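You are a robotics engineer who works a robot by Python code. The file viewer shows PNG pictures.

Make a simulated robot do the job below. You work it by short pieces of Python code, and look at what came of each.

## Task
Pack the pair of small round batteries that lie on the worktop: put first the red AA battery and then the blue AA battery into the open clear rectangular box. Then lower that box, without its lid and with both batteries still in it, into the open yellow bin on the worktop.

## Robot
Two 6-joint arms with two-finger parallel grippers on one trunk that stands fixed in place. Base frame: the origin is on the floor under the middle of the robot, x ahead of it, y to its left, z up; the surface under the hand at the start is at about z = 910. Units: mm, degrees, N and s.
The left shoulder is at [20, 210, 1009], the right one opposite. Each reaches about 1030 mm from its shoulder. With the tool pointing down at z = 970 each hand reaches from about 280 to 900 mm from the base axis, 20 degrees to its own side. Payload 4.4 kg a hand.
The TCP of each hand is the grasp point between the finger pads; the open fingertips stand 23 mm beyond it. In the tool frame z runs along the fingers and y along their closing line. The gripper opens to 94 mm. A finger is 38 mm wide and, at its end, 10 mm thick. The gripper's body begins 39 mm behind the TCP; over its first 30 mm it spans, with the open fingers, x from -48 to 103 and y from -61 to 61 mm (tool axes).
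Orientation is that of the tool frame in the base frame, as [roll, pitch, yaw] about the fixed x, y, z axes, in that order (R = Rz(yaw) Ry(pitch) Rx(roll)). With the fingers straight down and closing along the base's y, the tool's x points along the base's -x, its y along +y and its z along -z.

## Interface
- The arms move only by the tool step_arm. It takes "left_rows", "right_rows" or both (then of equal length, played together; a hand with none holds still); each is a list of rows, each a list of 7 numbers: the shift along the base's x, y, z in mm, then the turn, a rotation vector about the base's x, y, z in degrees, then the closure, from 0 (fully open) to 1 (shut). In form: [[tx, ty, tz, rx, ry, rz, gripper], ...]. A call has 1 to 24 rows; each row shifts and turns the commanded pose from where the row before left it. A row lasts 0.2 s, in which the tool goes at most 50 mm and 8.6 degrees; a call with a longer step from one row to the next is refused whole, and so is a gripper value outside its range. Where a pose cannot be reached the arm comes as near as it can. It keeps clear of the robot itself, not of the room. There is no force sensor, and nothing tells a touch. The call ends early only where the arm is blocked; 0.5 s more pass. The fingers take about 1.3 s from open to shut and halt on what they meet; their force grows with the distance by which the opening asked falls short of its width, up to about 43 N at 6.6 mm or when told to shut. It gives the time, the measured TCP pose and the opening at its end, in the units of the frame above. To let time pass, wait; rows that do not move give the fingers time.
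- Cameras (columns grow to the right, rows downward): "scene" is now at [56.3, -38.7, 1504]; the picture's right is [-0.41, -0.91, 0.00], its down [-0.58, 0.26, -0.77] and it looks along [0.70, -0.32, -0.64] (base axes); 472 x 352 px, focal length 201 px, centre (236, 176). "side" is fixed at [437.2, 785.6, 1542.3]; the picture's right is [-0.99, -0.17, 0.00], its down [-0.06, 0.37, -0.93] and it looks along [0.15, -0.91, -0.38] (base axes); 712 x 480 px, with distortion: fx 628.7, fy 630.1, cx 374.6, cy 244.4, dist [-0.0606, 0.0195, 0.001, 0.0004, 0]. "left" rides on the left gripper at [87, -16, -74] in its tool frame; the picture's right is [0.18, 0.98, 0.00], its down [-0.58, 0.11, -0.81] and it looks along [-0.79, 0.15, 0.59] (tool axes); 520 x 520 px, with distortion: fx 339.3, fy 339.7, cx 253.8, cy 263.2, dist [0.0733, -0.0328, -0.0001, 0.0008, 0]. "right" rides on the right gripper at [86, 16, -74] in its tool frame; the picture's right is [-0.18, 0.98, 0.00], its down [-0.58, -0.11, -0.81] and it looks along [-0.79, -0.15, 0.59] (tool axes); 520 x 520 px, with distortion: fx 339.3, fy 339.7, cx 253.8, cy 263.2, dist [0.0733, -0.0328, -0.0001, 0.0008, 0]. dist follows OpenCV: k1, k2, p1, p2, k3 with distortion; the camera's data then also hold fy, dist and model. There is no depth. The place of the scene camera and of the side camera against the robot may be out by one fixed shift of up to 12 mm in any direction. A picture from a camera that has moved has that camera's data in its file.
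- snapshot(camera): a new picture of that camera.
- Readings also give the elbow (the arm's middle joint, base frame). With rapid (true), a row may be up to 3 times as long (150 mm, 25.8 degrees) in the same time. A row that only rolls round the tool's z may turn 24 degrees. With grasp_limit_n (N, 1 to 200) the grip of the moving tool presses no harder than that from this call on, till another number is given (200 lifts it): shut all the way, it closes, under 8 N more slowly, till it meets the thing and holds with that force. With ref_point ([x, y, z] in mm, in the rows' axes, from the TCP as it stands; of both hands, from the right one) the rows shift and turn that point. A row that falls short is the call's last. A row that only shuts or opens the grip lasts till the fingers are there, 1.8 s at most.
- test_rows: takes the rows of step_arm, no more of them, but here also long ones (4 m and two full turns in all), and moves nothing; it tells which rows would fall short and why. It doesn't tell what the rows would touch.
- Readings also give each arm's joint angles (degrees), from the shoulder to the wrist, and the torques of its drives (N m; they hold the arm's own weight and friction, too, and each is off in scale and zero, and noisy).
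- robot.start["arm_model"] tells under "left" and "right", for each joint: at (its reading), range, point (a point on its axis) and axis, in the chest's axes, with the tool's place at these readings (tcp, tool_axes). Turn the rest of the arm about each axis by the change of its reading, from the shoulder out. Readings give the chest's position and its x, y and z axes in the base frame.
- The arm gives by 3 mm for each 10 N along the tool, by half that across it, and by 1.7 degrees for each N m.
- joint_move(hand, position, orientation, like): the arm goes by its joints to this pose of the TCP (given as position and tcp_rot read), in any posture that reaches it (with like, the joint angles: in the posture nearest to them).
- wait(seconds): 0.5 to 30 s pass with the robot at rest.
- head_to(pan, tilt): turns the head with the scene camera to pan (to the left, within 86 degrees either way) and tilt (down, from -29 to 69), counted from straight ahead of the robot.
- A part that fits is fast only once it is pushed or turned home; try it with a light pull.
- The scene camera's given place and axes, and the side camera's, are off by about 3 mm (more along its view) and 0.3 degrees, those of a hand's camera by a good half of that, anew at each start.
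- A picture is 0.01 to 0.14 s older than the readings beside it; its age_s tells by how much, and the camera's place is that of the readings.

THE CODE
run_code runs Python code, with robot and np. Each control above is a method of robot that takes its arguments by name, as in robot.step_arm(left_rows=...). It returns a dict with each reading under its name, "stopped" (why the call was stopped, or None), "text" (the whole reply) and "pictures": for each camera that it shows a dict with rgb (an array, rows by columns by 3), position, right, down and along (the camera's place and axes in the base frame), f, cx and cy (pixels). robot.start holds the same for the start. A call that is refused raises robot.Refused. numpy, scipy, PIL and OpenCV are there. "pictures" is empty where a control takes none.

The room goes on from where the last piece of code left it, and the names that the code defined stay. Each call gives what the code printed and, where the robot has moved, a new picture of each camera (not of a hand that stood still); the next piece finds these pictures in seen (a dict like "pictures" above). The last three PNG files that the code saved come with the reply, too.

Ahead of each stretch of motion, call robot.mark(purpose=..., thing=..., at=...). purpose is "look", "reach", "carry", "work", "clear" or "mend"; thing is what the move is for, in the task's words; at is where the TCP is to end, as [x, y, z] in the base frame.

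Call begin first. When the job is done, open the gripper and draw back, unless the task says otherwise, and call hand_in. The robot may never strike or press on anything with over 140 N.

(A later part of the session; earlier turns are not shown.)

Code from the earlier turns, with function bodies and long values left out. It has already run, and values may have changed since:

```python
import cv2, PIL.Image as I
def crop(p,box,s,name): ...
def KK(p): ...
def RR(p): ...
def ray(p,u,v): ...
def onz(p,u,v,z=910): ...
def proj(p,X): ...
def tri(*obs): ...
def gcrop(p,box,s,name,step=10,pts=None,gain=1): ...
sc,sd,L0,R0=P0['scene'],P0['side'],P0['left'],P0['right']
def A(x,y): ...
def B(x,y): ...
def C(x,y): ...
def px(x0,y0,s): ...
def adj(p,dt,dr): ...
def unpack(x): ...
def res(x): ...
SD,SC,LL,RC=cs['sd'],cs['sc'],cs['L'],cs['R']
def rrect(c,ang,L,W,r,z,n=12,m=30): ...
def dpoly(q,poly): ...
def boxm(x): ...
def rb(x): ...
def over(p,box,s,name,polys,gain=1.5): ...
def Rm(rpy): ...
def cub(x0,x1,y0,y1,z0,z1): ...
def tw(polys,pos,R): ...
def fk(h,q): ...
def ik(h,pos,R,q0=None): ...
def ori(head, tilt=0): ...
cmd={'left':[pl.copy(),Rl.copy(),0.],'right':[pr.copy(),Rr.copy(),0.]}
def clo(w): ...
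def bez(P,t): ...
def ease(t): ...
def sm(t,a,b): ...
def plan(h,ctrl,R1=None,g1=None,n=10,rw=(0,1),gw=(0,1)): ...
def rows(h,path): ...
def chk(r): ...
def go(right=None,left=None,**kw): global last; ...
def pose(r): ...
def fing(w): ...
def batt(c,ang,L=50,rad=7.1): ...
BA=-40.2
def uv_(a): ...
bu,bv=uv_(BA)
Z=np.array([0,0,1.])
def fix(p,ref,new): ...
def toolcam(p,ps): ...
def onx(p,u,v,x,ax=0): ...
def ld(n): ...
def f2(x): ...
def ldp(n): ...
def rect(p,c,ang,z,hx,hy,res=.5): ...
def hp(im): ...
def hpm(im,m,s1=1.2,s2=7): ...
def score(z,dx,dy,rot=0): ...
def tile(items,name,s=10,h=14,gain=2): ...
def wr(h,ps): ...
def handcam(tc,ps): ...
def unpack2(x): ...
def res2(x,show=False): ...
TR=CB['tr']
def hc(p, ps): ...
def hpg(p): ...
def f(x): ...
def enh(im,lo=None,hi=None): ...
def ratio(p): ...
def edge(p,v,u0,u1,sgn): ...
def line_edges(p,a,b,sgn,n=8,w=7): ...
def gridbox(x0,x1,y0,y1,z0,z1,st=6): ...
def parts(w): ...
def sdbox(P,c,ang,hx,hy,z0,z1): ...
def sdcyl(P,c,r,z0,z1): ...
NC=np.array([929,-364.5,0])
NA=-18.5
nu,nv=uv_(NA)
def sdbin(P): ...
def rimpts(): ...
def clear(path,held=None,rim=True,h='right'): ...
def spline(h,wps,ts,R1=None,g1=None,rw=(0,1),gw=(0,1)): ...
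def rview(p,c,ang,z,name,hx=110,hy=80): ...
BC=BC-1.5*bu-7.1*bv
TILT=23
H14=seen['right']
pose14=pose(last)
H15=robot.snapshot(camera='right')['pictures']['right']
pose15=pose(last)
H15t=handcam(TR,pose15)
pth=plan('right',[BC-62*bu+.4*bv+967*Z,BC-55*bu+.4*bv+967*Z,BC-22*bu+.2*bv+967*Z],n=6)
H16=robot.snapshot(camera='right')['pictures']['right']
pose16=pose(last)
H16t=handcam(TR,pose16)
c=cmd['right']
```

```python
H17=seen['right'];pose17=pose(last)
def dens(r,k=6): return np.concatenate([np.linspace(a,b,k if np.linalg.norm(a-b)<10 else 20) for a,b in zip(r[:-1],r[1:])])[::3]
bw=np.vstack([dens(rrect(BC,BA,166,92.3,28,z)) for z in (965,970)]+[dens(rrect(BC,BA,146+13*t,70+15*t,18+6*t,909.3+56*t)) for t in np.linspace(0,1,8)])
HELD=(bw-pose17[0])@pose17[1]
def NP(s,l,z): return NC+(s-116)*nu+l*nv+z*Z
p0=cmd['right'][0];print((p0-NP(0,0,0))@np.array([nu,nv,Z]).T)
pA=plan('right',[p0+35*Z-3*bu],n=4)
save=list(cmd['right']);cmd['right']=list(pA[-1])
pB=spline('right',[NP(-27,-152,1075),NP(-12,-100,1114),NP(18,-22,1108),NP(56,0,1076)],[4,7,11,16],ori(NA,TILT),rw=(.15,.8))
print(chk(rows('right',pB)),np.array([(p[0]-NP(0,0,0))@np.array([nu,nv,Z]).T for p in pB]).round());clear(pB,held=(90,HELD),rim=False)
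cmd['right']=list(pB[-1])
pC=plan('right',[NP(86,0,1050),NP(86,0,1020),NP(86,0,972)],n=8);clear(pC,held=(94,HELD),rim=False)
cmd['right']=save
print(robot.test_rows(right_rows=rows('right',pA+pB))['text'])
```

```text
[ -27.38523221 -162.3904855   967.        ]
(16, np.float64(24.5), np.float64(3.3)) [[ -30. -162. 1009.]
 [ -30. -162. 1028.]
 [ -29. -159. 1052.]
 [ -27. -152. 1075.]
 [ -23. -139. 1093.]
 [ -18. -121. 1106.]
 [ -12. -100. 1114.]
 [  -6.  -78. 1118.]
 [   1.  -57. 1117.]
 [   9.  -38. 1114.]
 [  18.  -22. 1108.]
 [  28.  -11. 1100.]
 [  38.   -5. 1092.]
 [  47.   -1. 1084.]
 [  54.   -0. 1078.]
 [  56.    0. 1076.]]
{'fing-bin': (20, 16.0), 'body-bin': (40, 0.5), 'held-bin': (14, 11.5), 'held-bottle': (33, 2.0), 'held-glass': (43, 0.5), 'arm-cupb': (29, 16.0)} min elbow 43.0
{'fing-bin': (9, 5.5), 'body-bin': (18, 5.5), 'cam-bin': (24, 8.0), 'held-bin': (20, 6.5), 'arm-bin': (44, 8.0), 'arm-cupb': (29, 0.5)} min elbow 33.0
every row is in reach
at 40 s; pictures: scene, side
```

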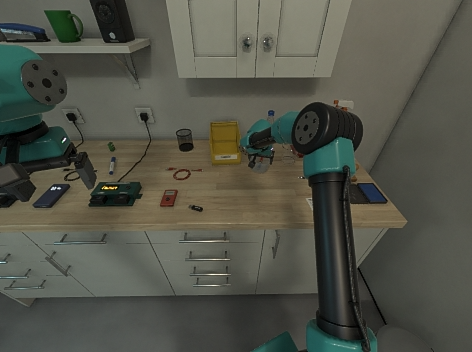

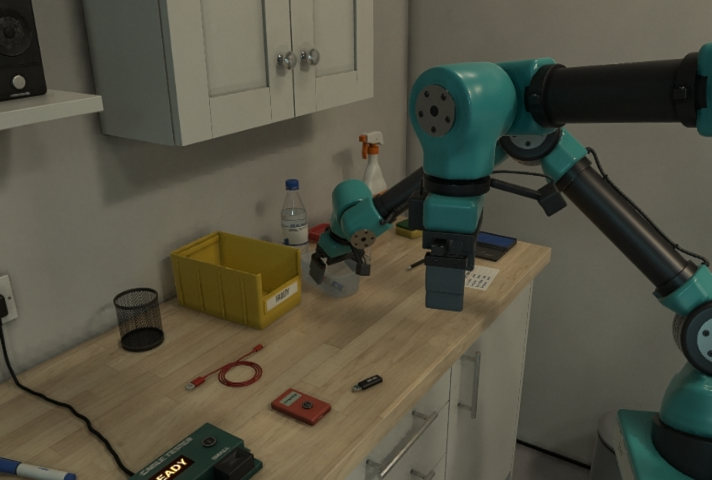

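```python
robot.mark(purpose="carry",thing="clear rectangular box",at=NP(86,0,972).round().tolist())
r=go(right=pA)
H18=robot.snapshot(camera='right')['pictures']['right']
I.fromarray(np.clip(np.vstack([cv2.resize(p['rgb'][0:320],None,fx=1.8,fy=1.8,interpolation=cv2.INTER_CUBIC) for p in (H17,H18)])*1.7,0,255).astype(np.uint8)).save('a.png')
```

```text
stopped None t 41.2 R [740.2, -471.6, 1003.7] [-180.0, 23.0, 139.7] 89.7 cmd [ 739.2 -471.1 1002. ] tq [-10.93, -34.44, -0.79, -9.8, -1.23, -0.25, -0.35]
at 41 s; pictures: scene, right, side, a.png
```

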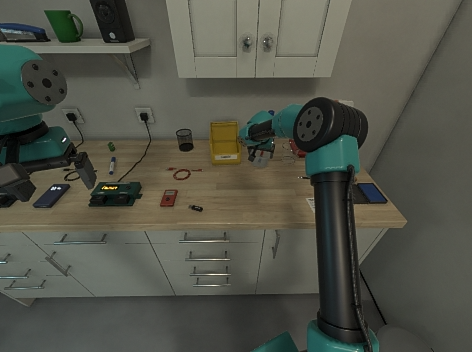

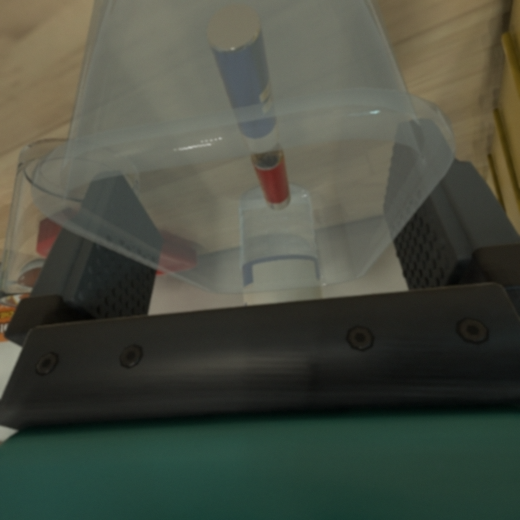

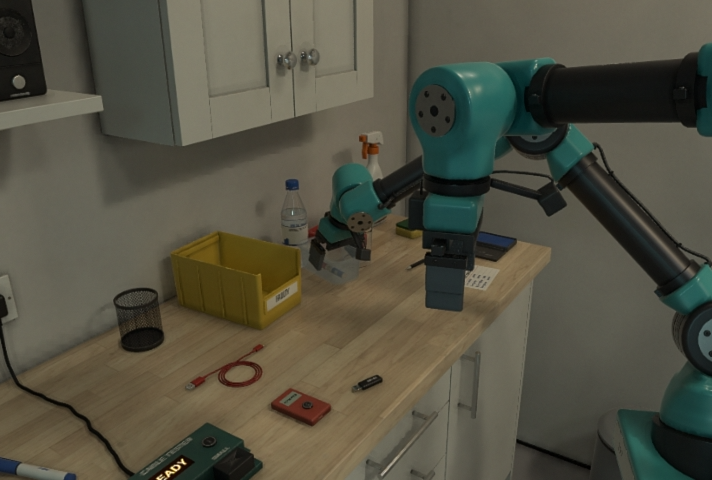

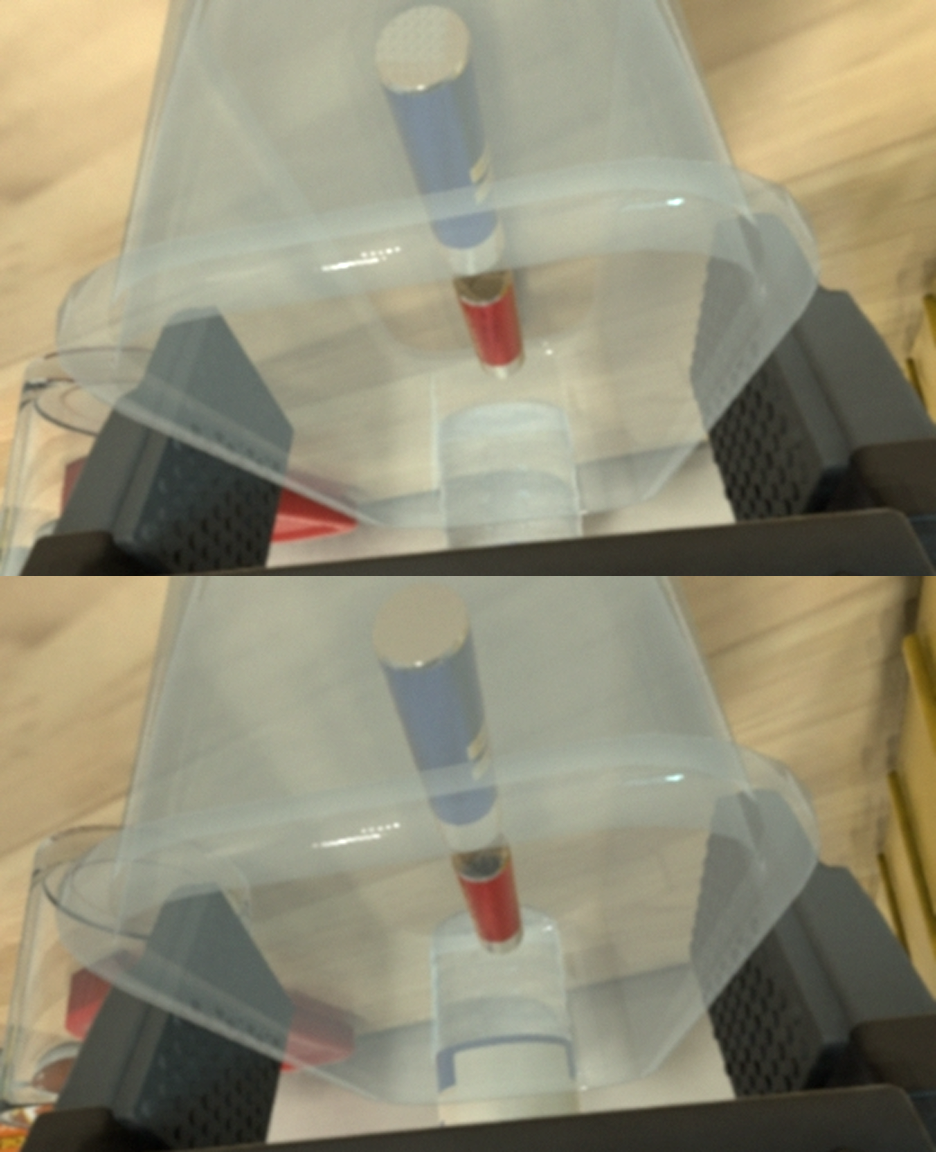

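```python
pB=spline('right',[NP(-27,-152,1077),NP(-14,-95,1116),NP(16,-14,1110),NP(56,0,1076)],[4,7,11,16],ori(NA,TILT),rw=(.15,.75))
print(chk(rows('right',pB)),np.array([(p[0]-NP(0,0,0))@np.array([nu,nv,Z]).T for p in pB]).round());clear(pB,held=(90,HELD),rim=False)
t=robot.test_rows(right_rows=rows('right',pB));print(t['text'])
if 'every row' in t['text']: r=go(right=pB)
```

```text
(16, np.float64(25.1), np.float64(3.5)) [[ -30. -162. 1010.]
 [ -30. -162. 1029.]
 [ -29. -160. 1053.]
 [ -27. -152. 1077.]
 [ -24. -138. 1095.]
 [ -19. -118. 1108.]
 [ -14.  -95. 1116.]
 [  -8.  -71. 1120.]
 [  -1.  -49. 1119.]
 [   7.  -29. 1116.]
 [  16.  -14. 1110.]
 [  27.   -5. 1102.]
 [  37.   -0. 1093.]
 [  47.    1. 1084.]
 [  53.    0. 1078.]
 [  56.   -0. 1076.]]
{'fing-bin': (20, 16.0), 'body-bin': (41, 0.5), 'held-bin': (18, 6.0), 'held-bottle': (33, 2.0), 'held-glass': (43, 1.0), 'arm-cupb': (29, 16.0)} min elbow 43.0
every row is in reach
stopped None t 44.8 R [873.1, -344.9, 1076.7] [-180.0, 23.2, 161.4] 89.7 cmd [ 872.1 -345.5 1076. ] tq [-13.31, -39.75, -1.03, -10.9, -1.41, -0.43, -0.4]
at 45 s; pictures: scene, right, side
```

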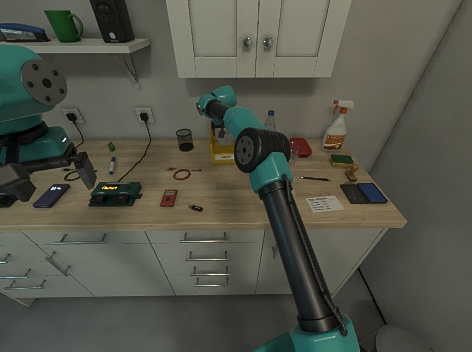

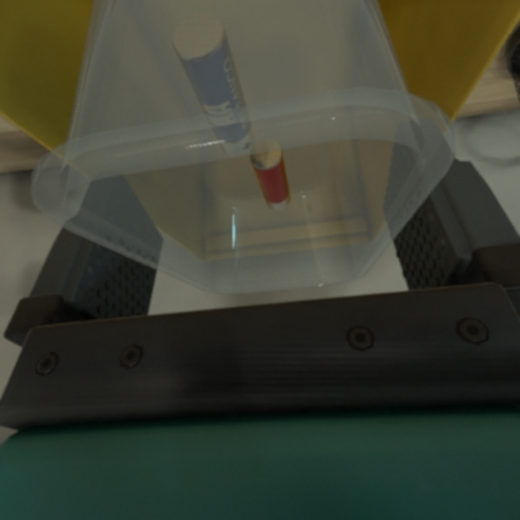

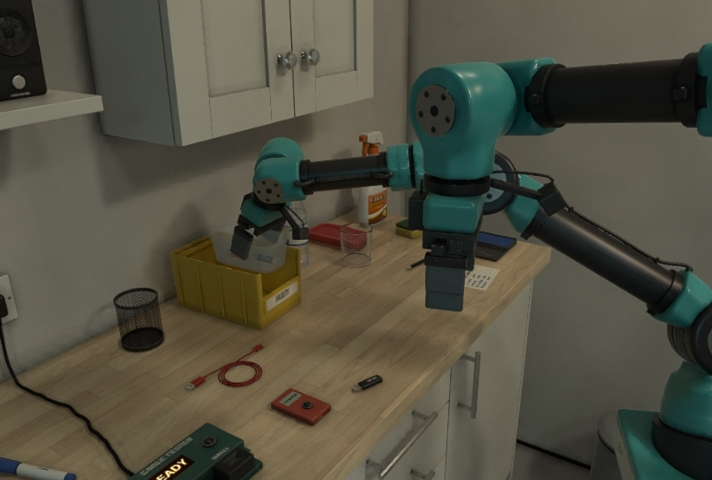

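```python
H19=seen['right'];pose19=pose(last);H19c=hc(H19,pose19)
polys=[np.array([NP(0,75,1034),NP(232,75,1034),NP(232,-75,1034),NP(0,-75,1034),NP(0,75,1034)]),np.array([NP(4,71,913),NP(228,71,913),NP(228,-71,913),NP(4,-71,913)])]
over(H19c,(0,0,520,330),2,'a.png',[np.array([NP(60,75,1034),NP(232,75,1034),NP(232,-75,1034),NP(60,-75,1034)]),polys[1]],2.4)
gcrop(H19,(0,0,520,330),2,'b.png',20,gain=2.6)
S3=dict(SD);S3['rgb']=seen['side']['rgb']
over(S3,(160,130,330,340),5,'c.png',polys[:1],1.6)
for uv in [(0,113),(50,151),(518,20),(455,117)]: print(((onz(H19c,*uv,1034.5)-NP(0,0,0))@np.array([nu,nv]).T).round(1))
```

```text
[ 30.  -74.3]
[ 51.4 -75.2]
[34.2 73.9]
[73.5 73.4]
at 45 s; pictures: a.png, b.png, c.png
```

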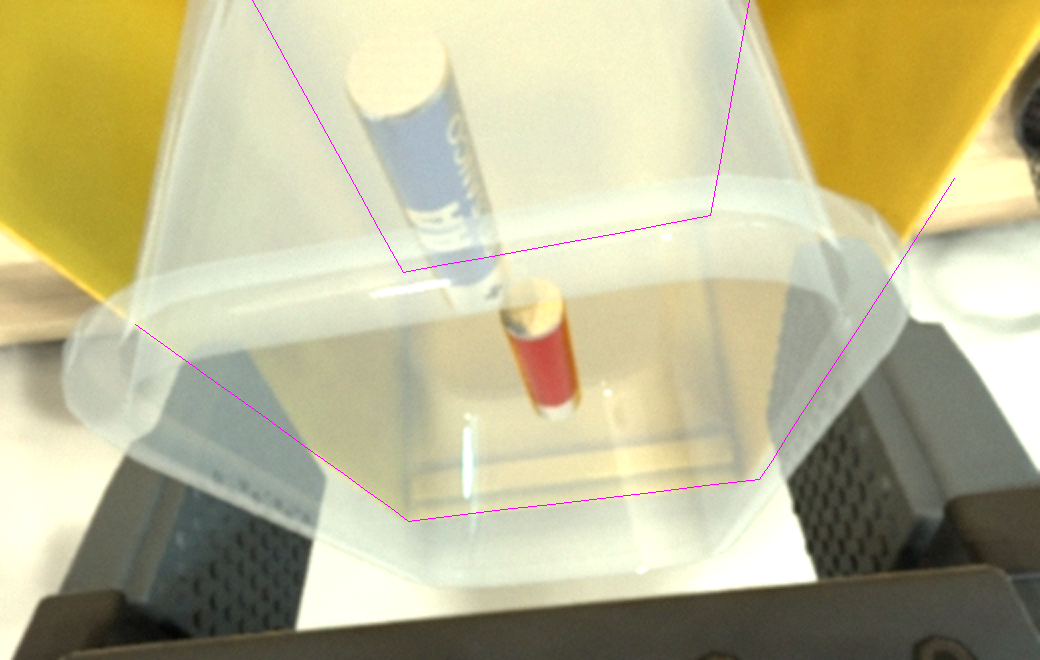

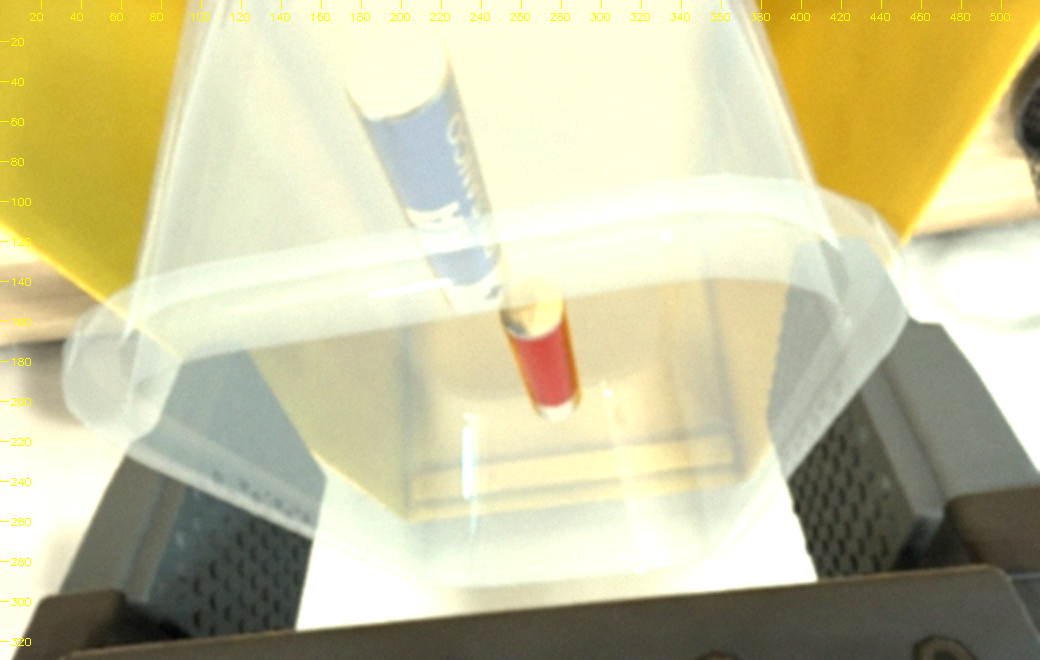

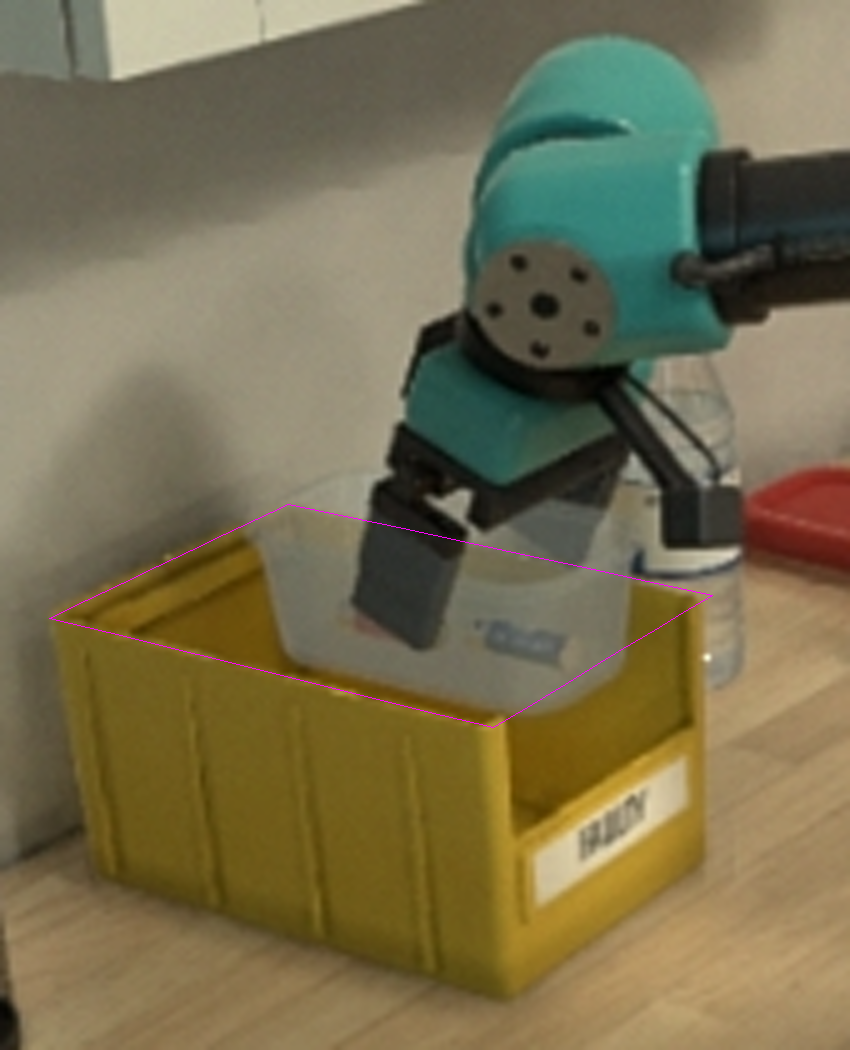

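```python
pC=plan('right',[NP(86,-1.2,1052),NP(86,-1.2,1022),NP(86,-1.2,972)],n=10)
print(chk(rows('right',pC)));clear(pC,held=(90,HELD),rim=False)
t=robot.test_rows(right_rows=rows('right',pC));print(t['text'])
if 'every row' in t['text']: r=go(right=pC)
```

```text
(10, np.float64(17.4), np.float64(0.0))
{'fing-bin': (10, 10.0), 'body-bin': (17, 10.0), 'cam-bin': (24, 10.0), 'held-bin': (20, 8.0), 'arm-bin': (44, 10.0), 'arm-cupb': (29, 1.0)} min elbow 33.0
every row is in reach
stopped None t 47.2 R [900.1, -356.9, 974.4] [-180.0, 23.2, 161.3] 89.7 cmd [ 900.2 -356.1  972. ] tq [-14.51, -40.98, -0.3, -11.04, -1.4, -0.43, -0.33]
at 47 s; pictures: scene, right, side
```

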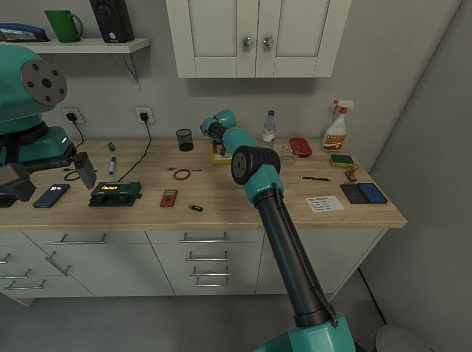

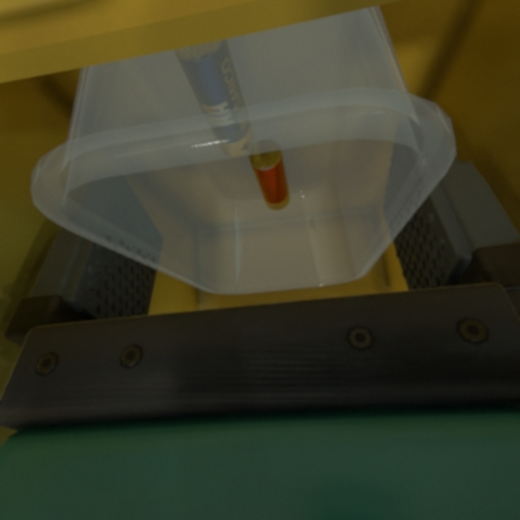

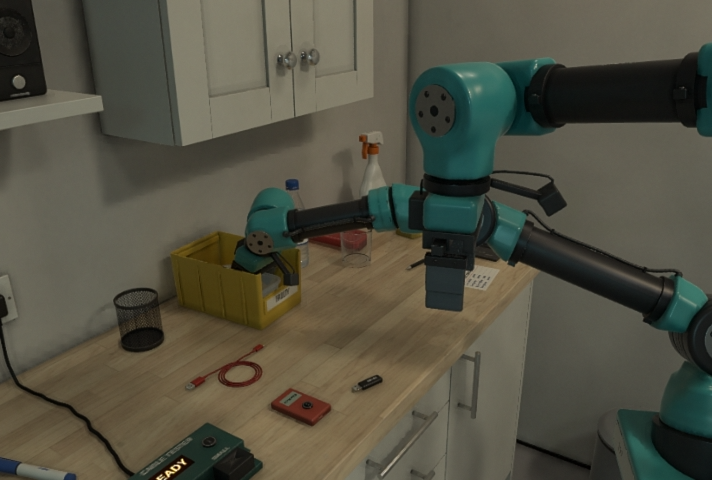

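```python
H20=seen['right'];pose20=pose(last)
print(H20['position']-pose20[1]@np.array([85.4,15.5,-74.5]))
r=go(right=plan('right',[NP(86,-1.2,968.5)],n=2))
H21=robot.snapshot(camera='right')['pictures']['right'];print(H21['position']-pose(last)[1]@np.array([85.4,15.5,-74.5]))
I.fromarray(np.clip(np.vstack([cv2.resize(p['rgb'][0:320],None,fx=1.8,fy=1.8,interpolation=cv2.INTER_CUBIC) for p in (H20,H21)])*2.2,0,255).astype(np.uint8)).save('a.png')
```

```text
[ 900.28033583 -355.95757162  973.1670563 ]
stopped None t 47.8 R [899.3, -355.5, 971.7] [-180.0, 23.2, 161.3] 89.7 cmd [ 900.2 -356.1  968.5] tq [-12.18, -38.91, -0.52, -9.3, -1.01, -0.02, -0.32]
[ 899.48033583 -356.25757162  971.4670563 ]
at 48 s; pictures: scene, side, a.png
```

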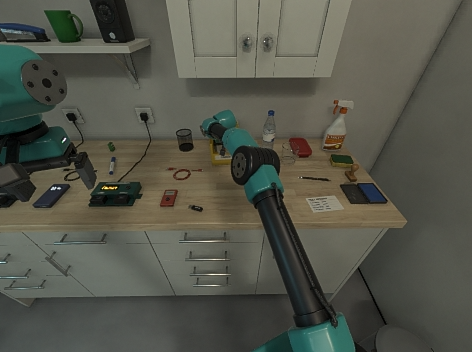

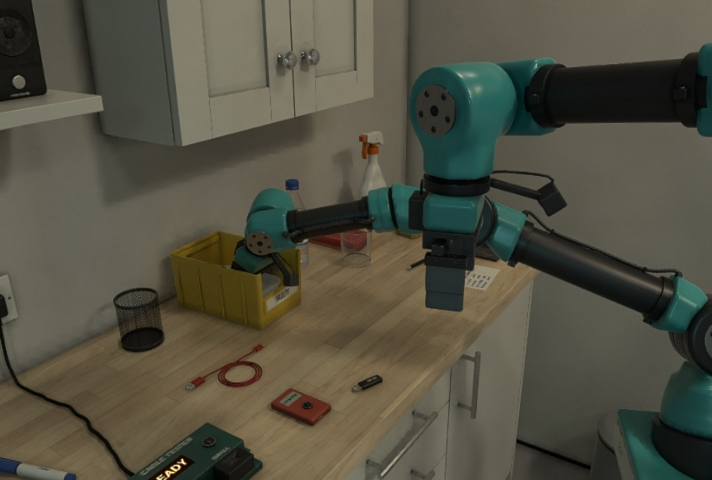

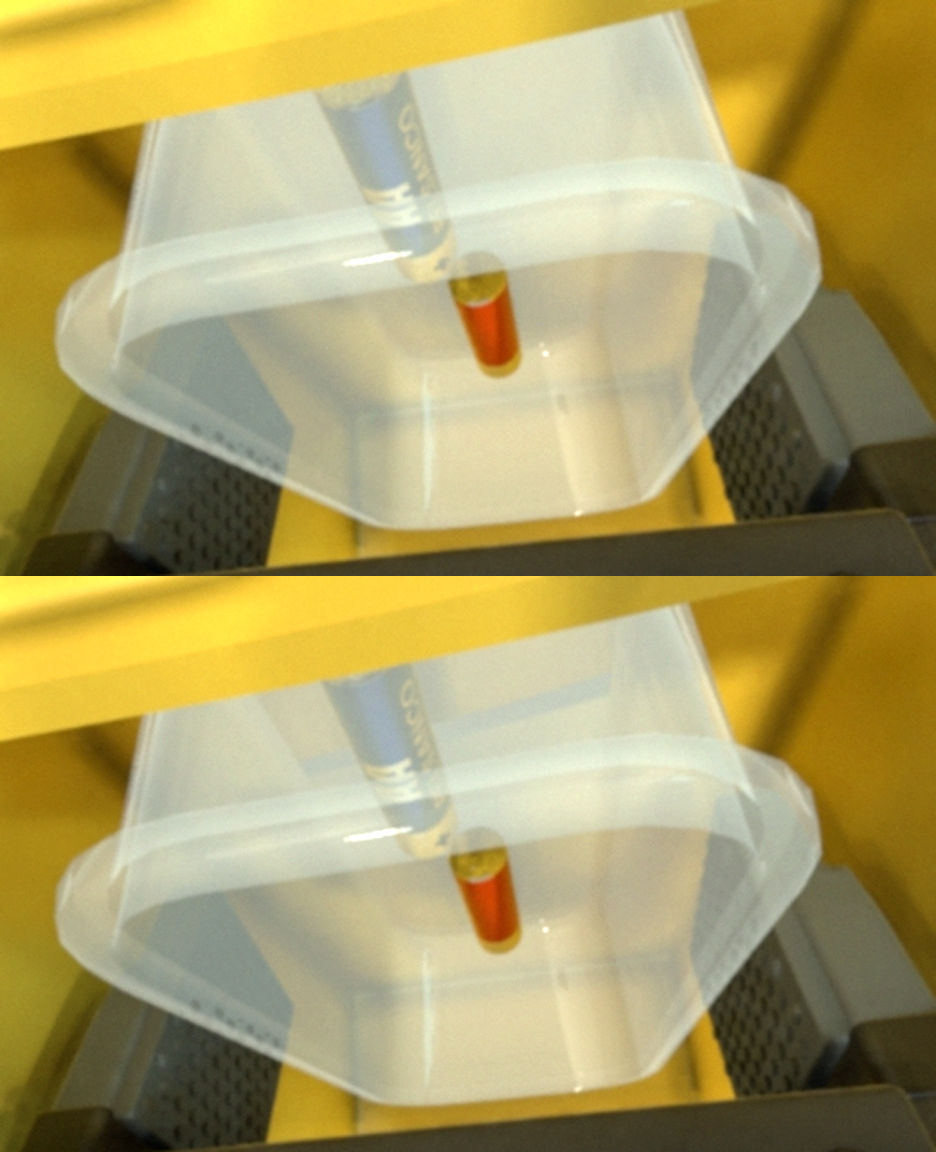

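```python
c=cmd['right']
robot.mark(purpose="clear",thing="clear rectangular box",at=NP(-70,0,1130).round().tolist())
r=go(right=[(c[0]+1.5*Z,c[1],0.0),(c[0]+1.5*Z,c[1],0.0)],grasp_limit_n=200)
```

```text
stopped None t 48.3 R [899.7, -355.8, 970.6] [-180.0, 23.1, 161.3] 93.7 cmd [ 900.2 -356.1  970. ] tq [-13.26, -41.41, -0.97, -10.83, -1.32, -0.26, -0.35]
at 48 s; pictures: scene, right, side
```

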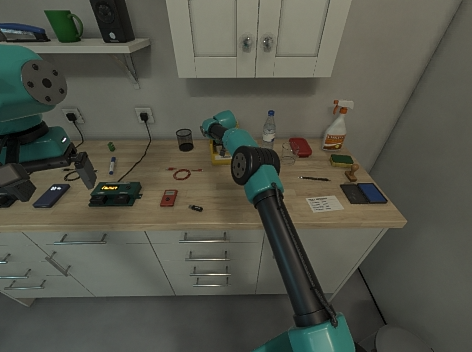

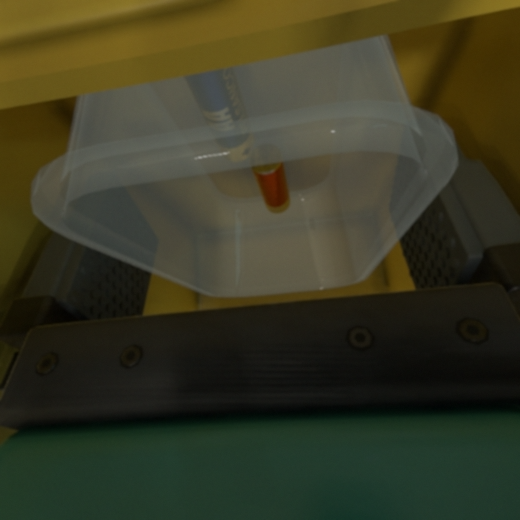

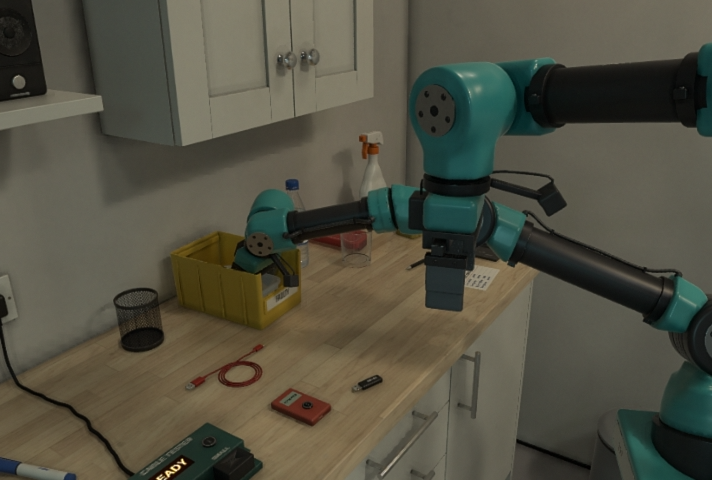

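```python
pD=spline('right',[NP(85,-1.2,992),NP(78,-1.2,1030),NP(50,-1,1080),NP(-60,0,1140)],[3,6,9,15])
print(chk(rows('right',pD)),np.array([(p[0]-NP(0,0,0))@np.array([nu,nv,Z]).T for p in pD]).round());clear(pD,rim=False)
t=robot.test_rows(right_rows=rows('right',pD));print(t['text'])
if 'every row' in t['text']: r=go(right=pD)
```

```text
(15, np.float64(27.7), np.float64(0.0)) [[  86.   -1.  973.]
 [  86.   -1.  981.]
 [  85.   -1.  992.]
 [  84.   -1. 1004.]
 [  81.   -1. 1016.]
 [  78.   -1. 1030.]
 [  73.   -1. 1046.]
 [  64.   -1. 1063.]
 [  50.   -1. 1080.]
 [  30.   -1. 1096.]
 [   6.   -1. 1110.]
 [ -18.   -0. 1122.]
 [ -39.   -0. 1132.]
 [ -54.   -0. 1138.]
 [ -60.   -0. 1140.]]
{'fing-bin': (8, 5.0), 'body-bin': (17, 4.0), 'cam-bin': (24, 0.5), 'arm-bin': (43, 0.5), 'arm-cupb': (30, 9.0)} min elbow 37.0
every row is in reach
stopped None t 51.8 R [762.8, -307.8, 1141.4] [-180.0, 23.2, 161.3] 93.7 cmd [ 762.1 -308.7 1140. ] tq [-9.78, -29.73, -0.2, -10.31, -1.23, -0.11, -0.39]
at 52 s; pictures: scene, right, side
```

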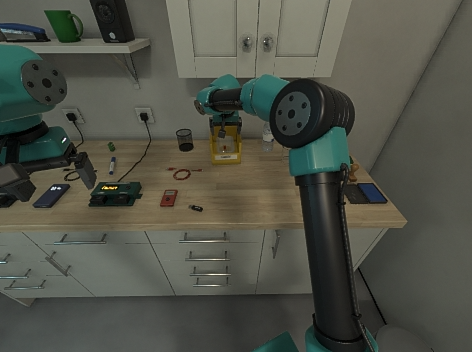

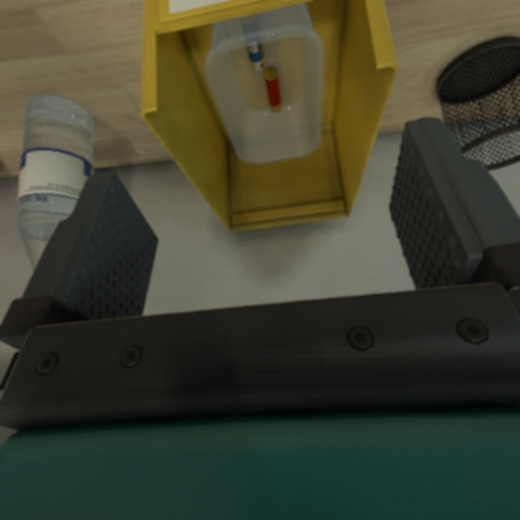

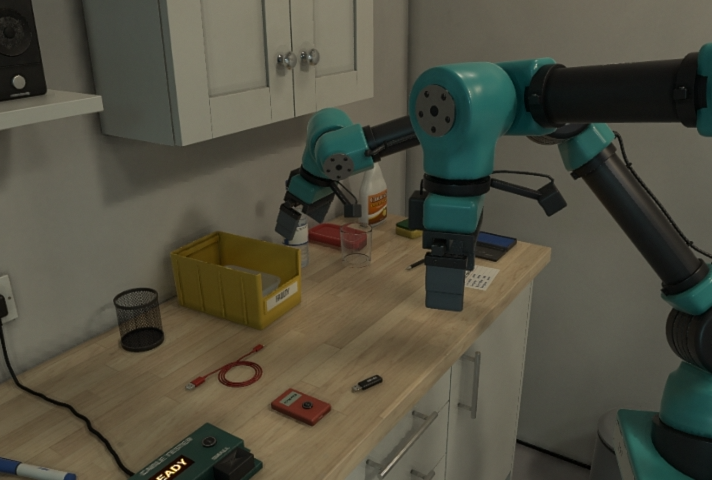

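```python
gcrop(seen['right'],(130,0,410,240),4,'a.png',0,gain=1.8)
I.fromarray(np.clip(np.vstack([cv2.resize(p['rgb'][170:440,100:420],None,fx=2.4,fy=2.4,interpolation=cv2.INTER_CUBIC) for p in (sd,seen['side'])])*1.5,0,255).astype(np.uint8)).save('b.png')
```

```text
at 52 s; pictures: a.png, b.png
```

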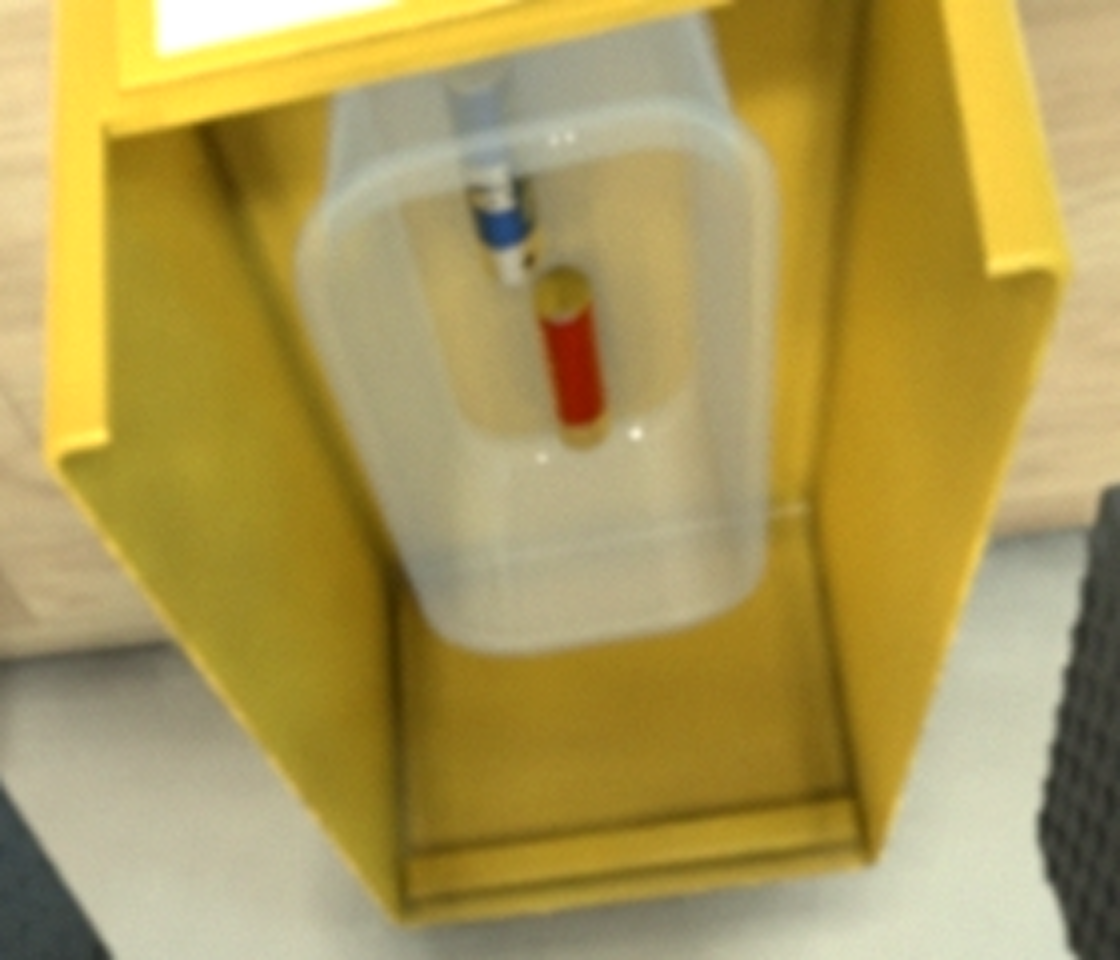

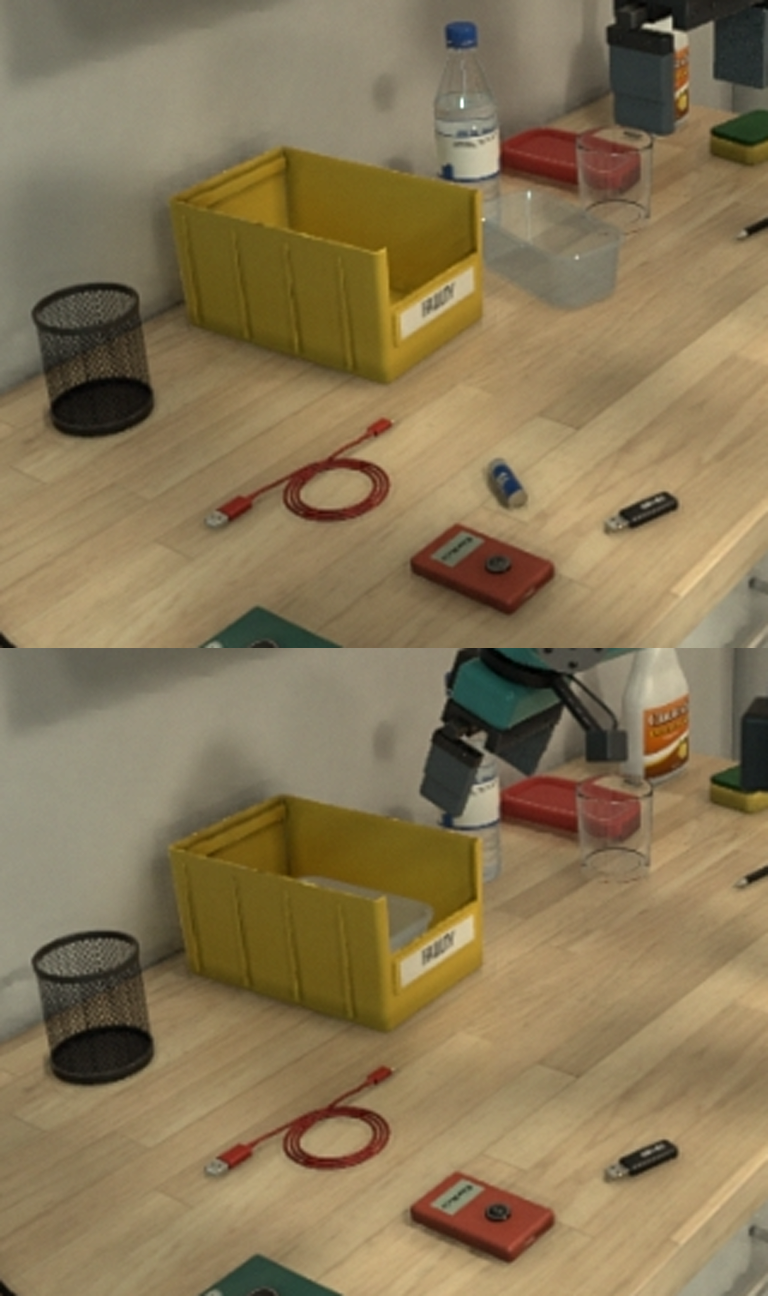

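Request:
hand_in()

```text
Handed in.
```

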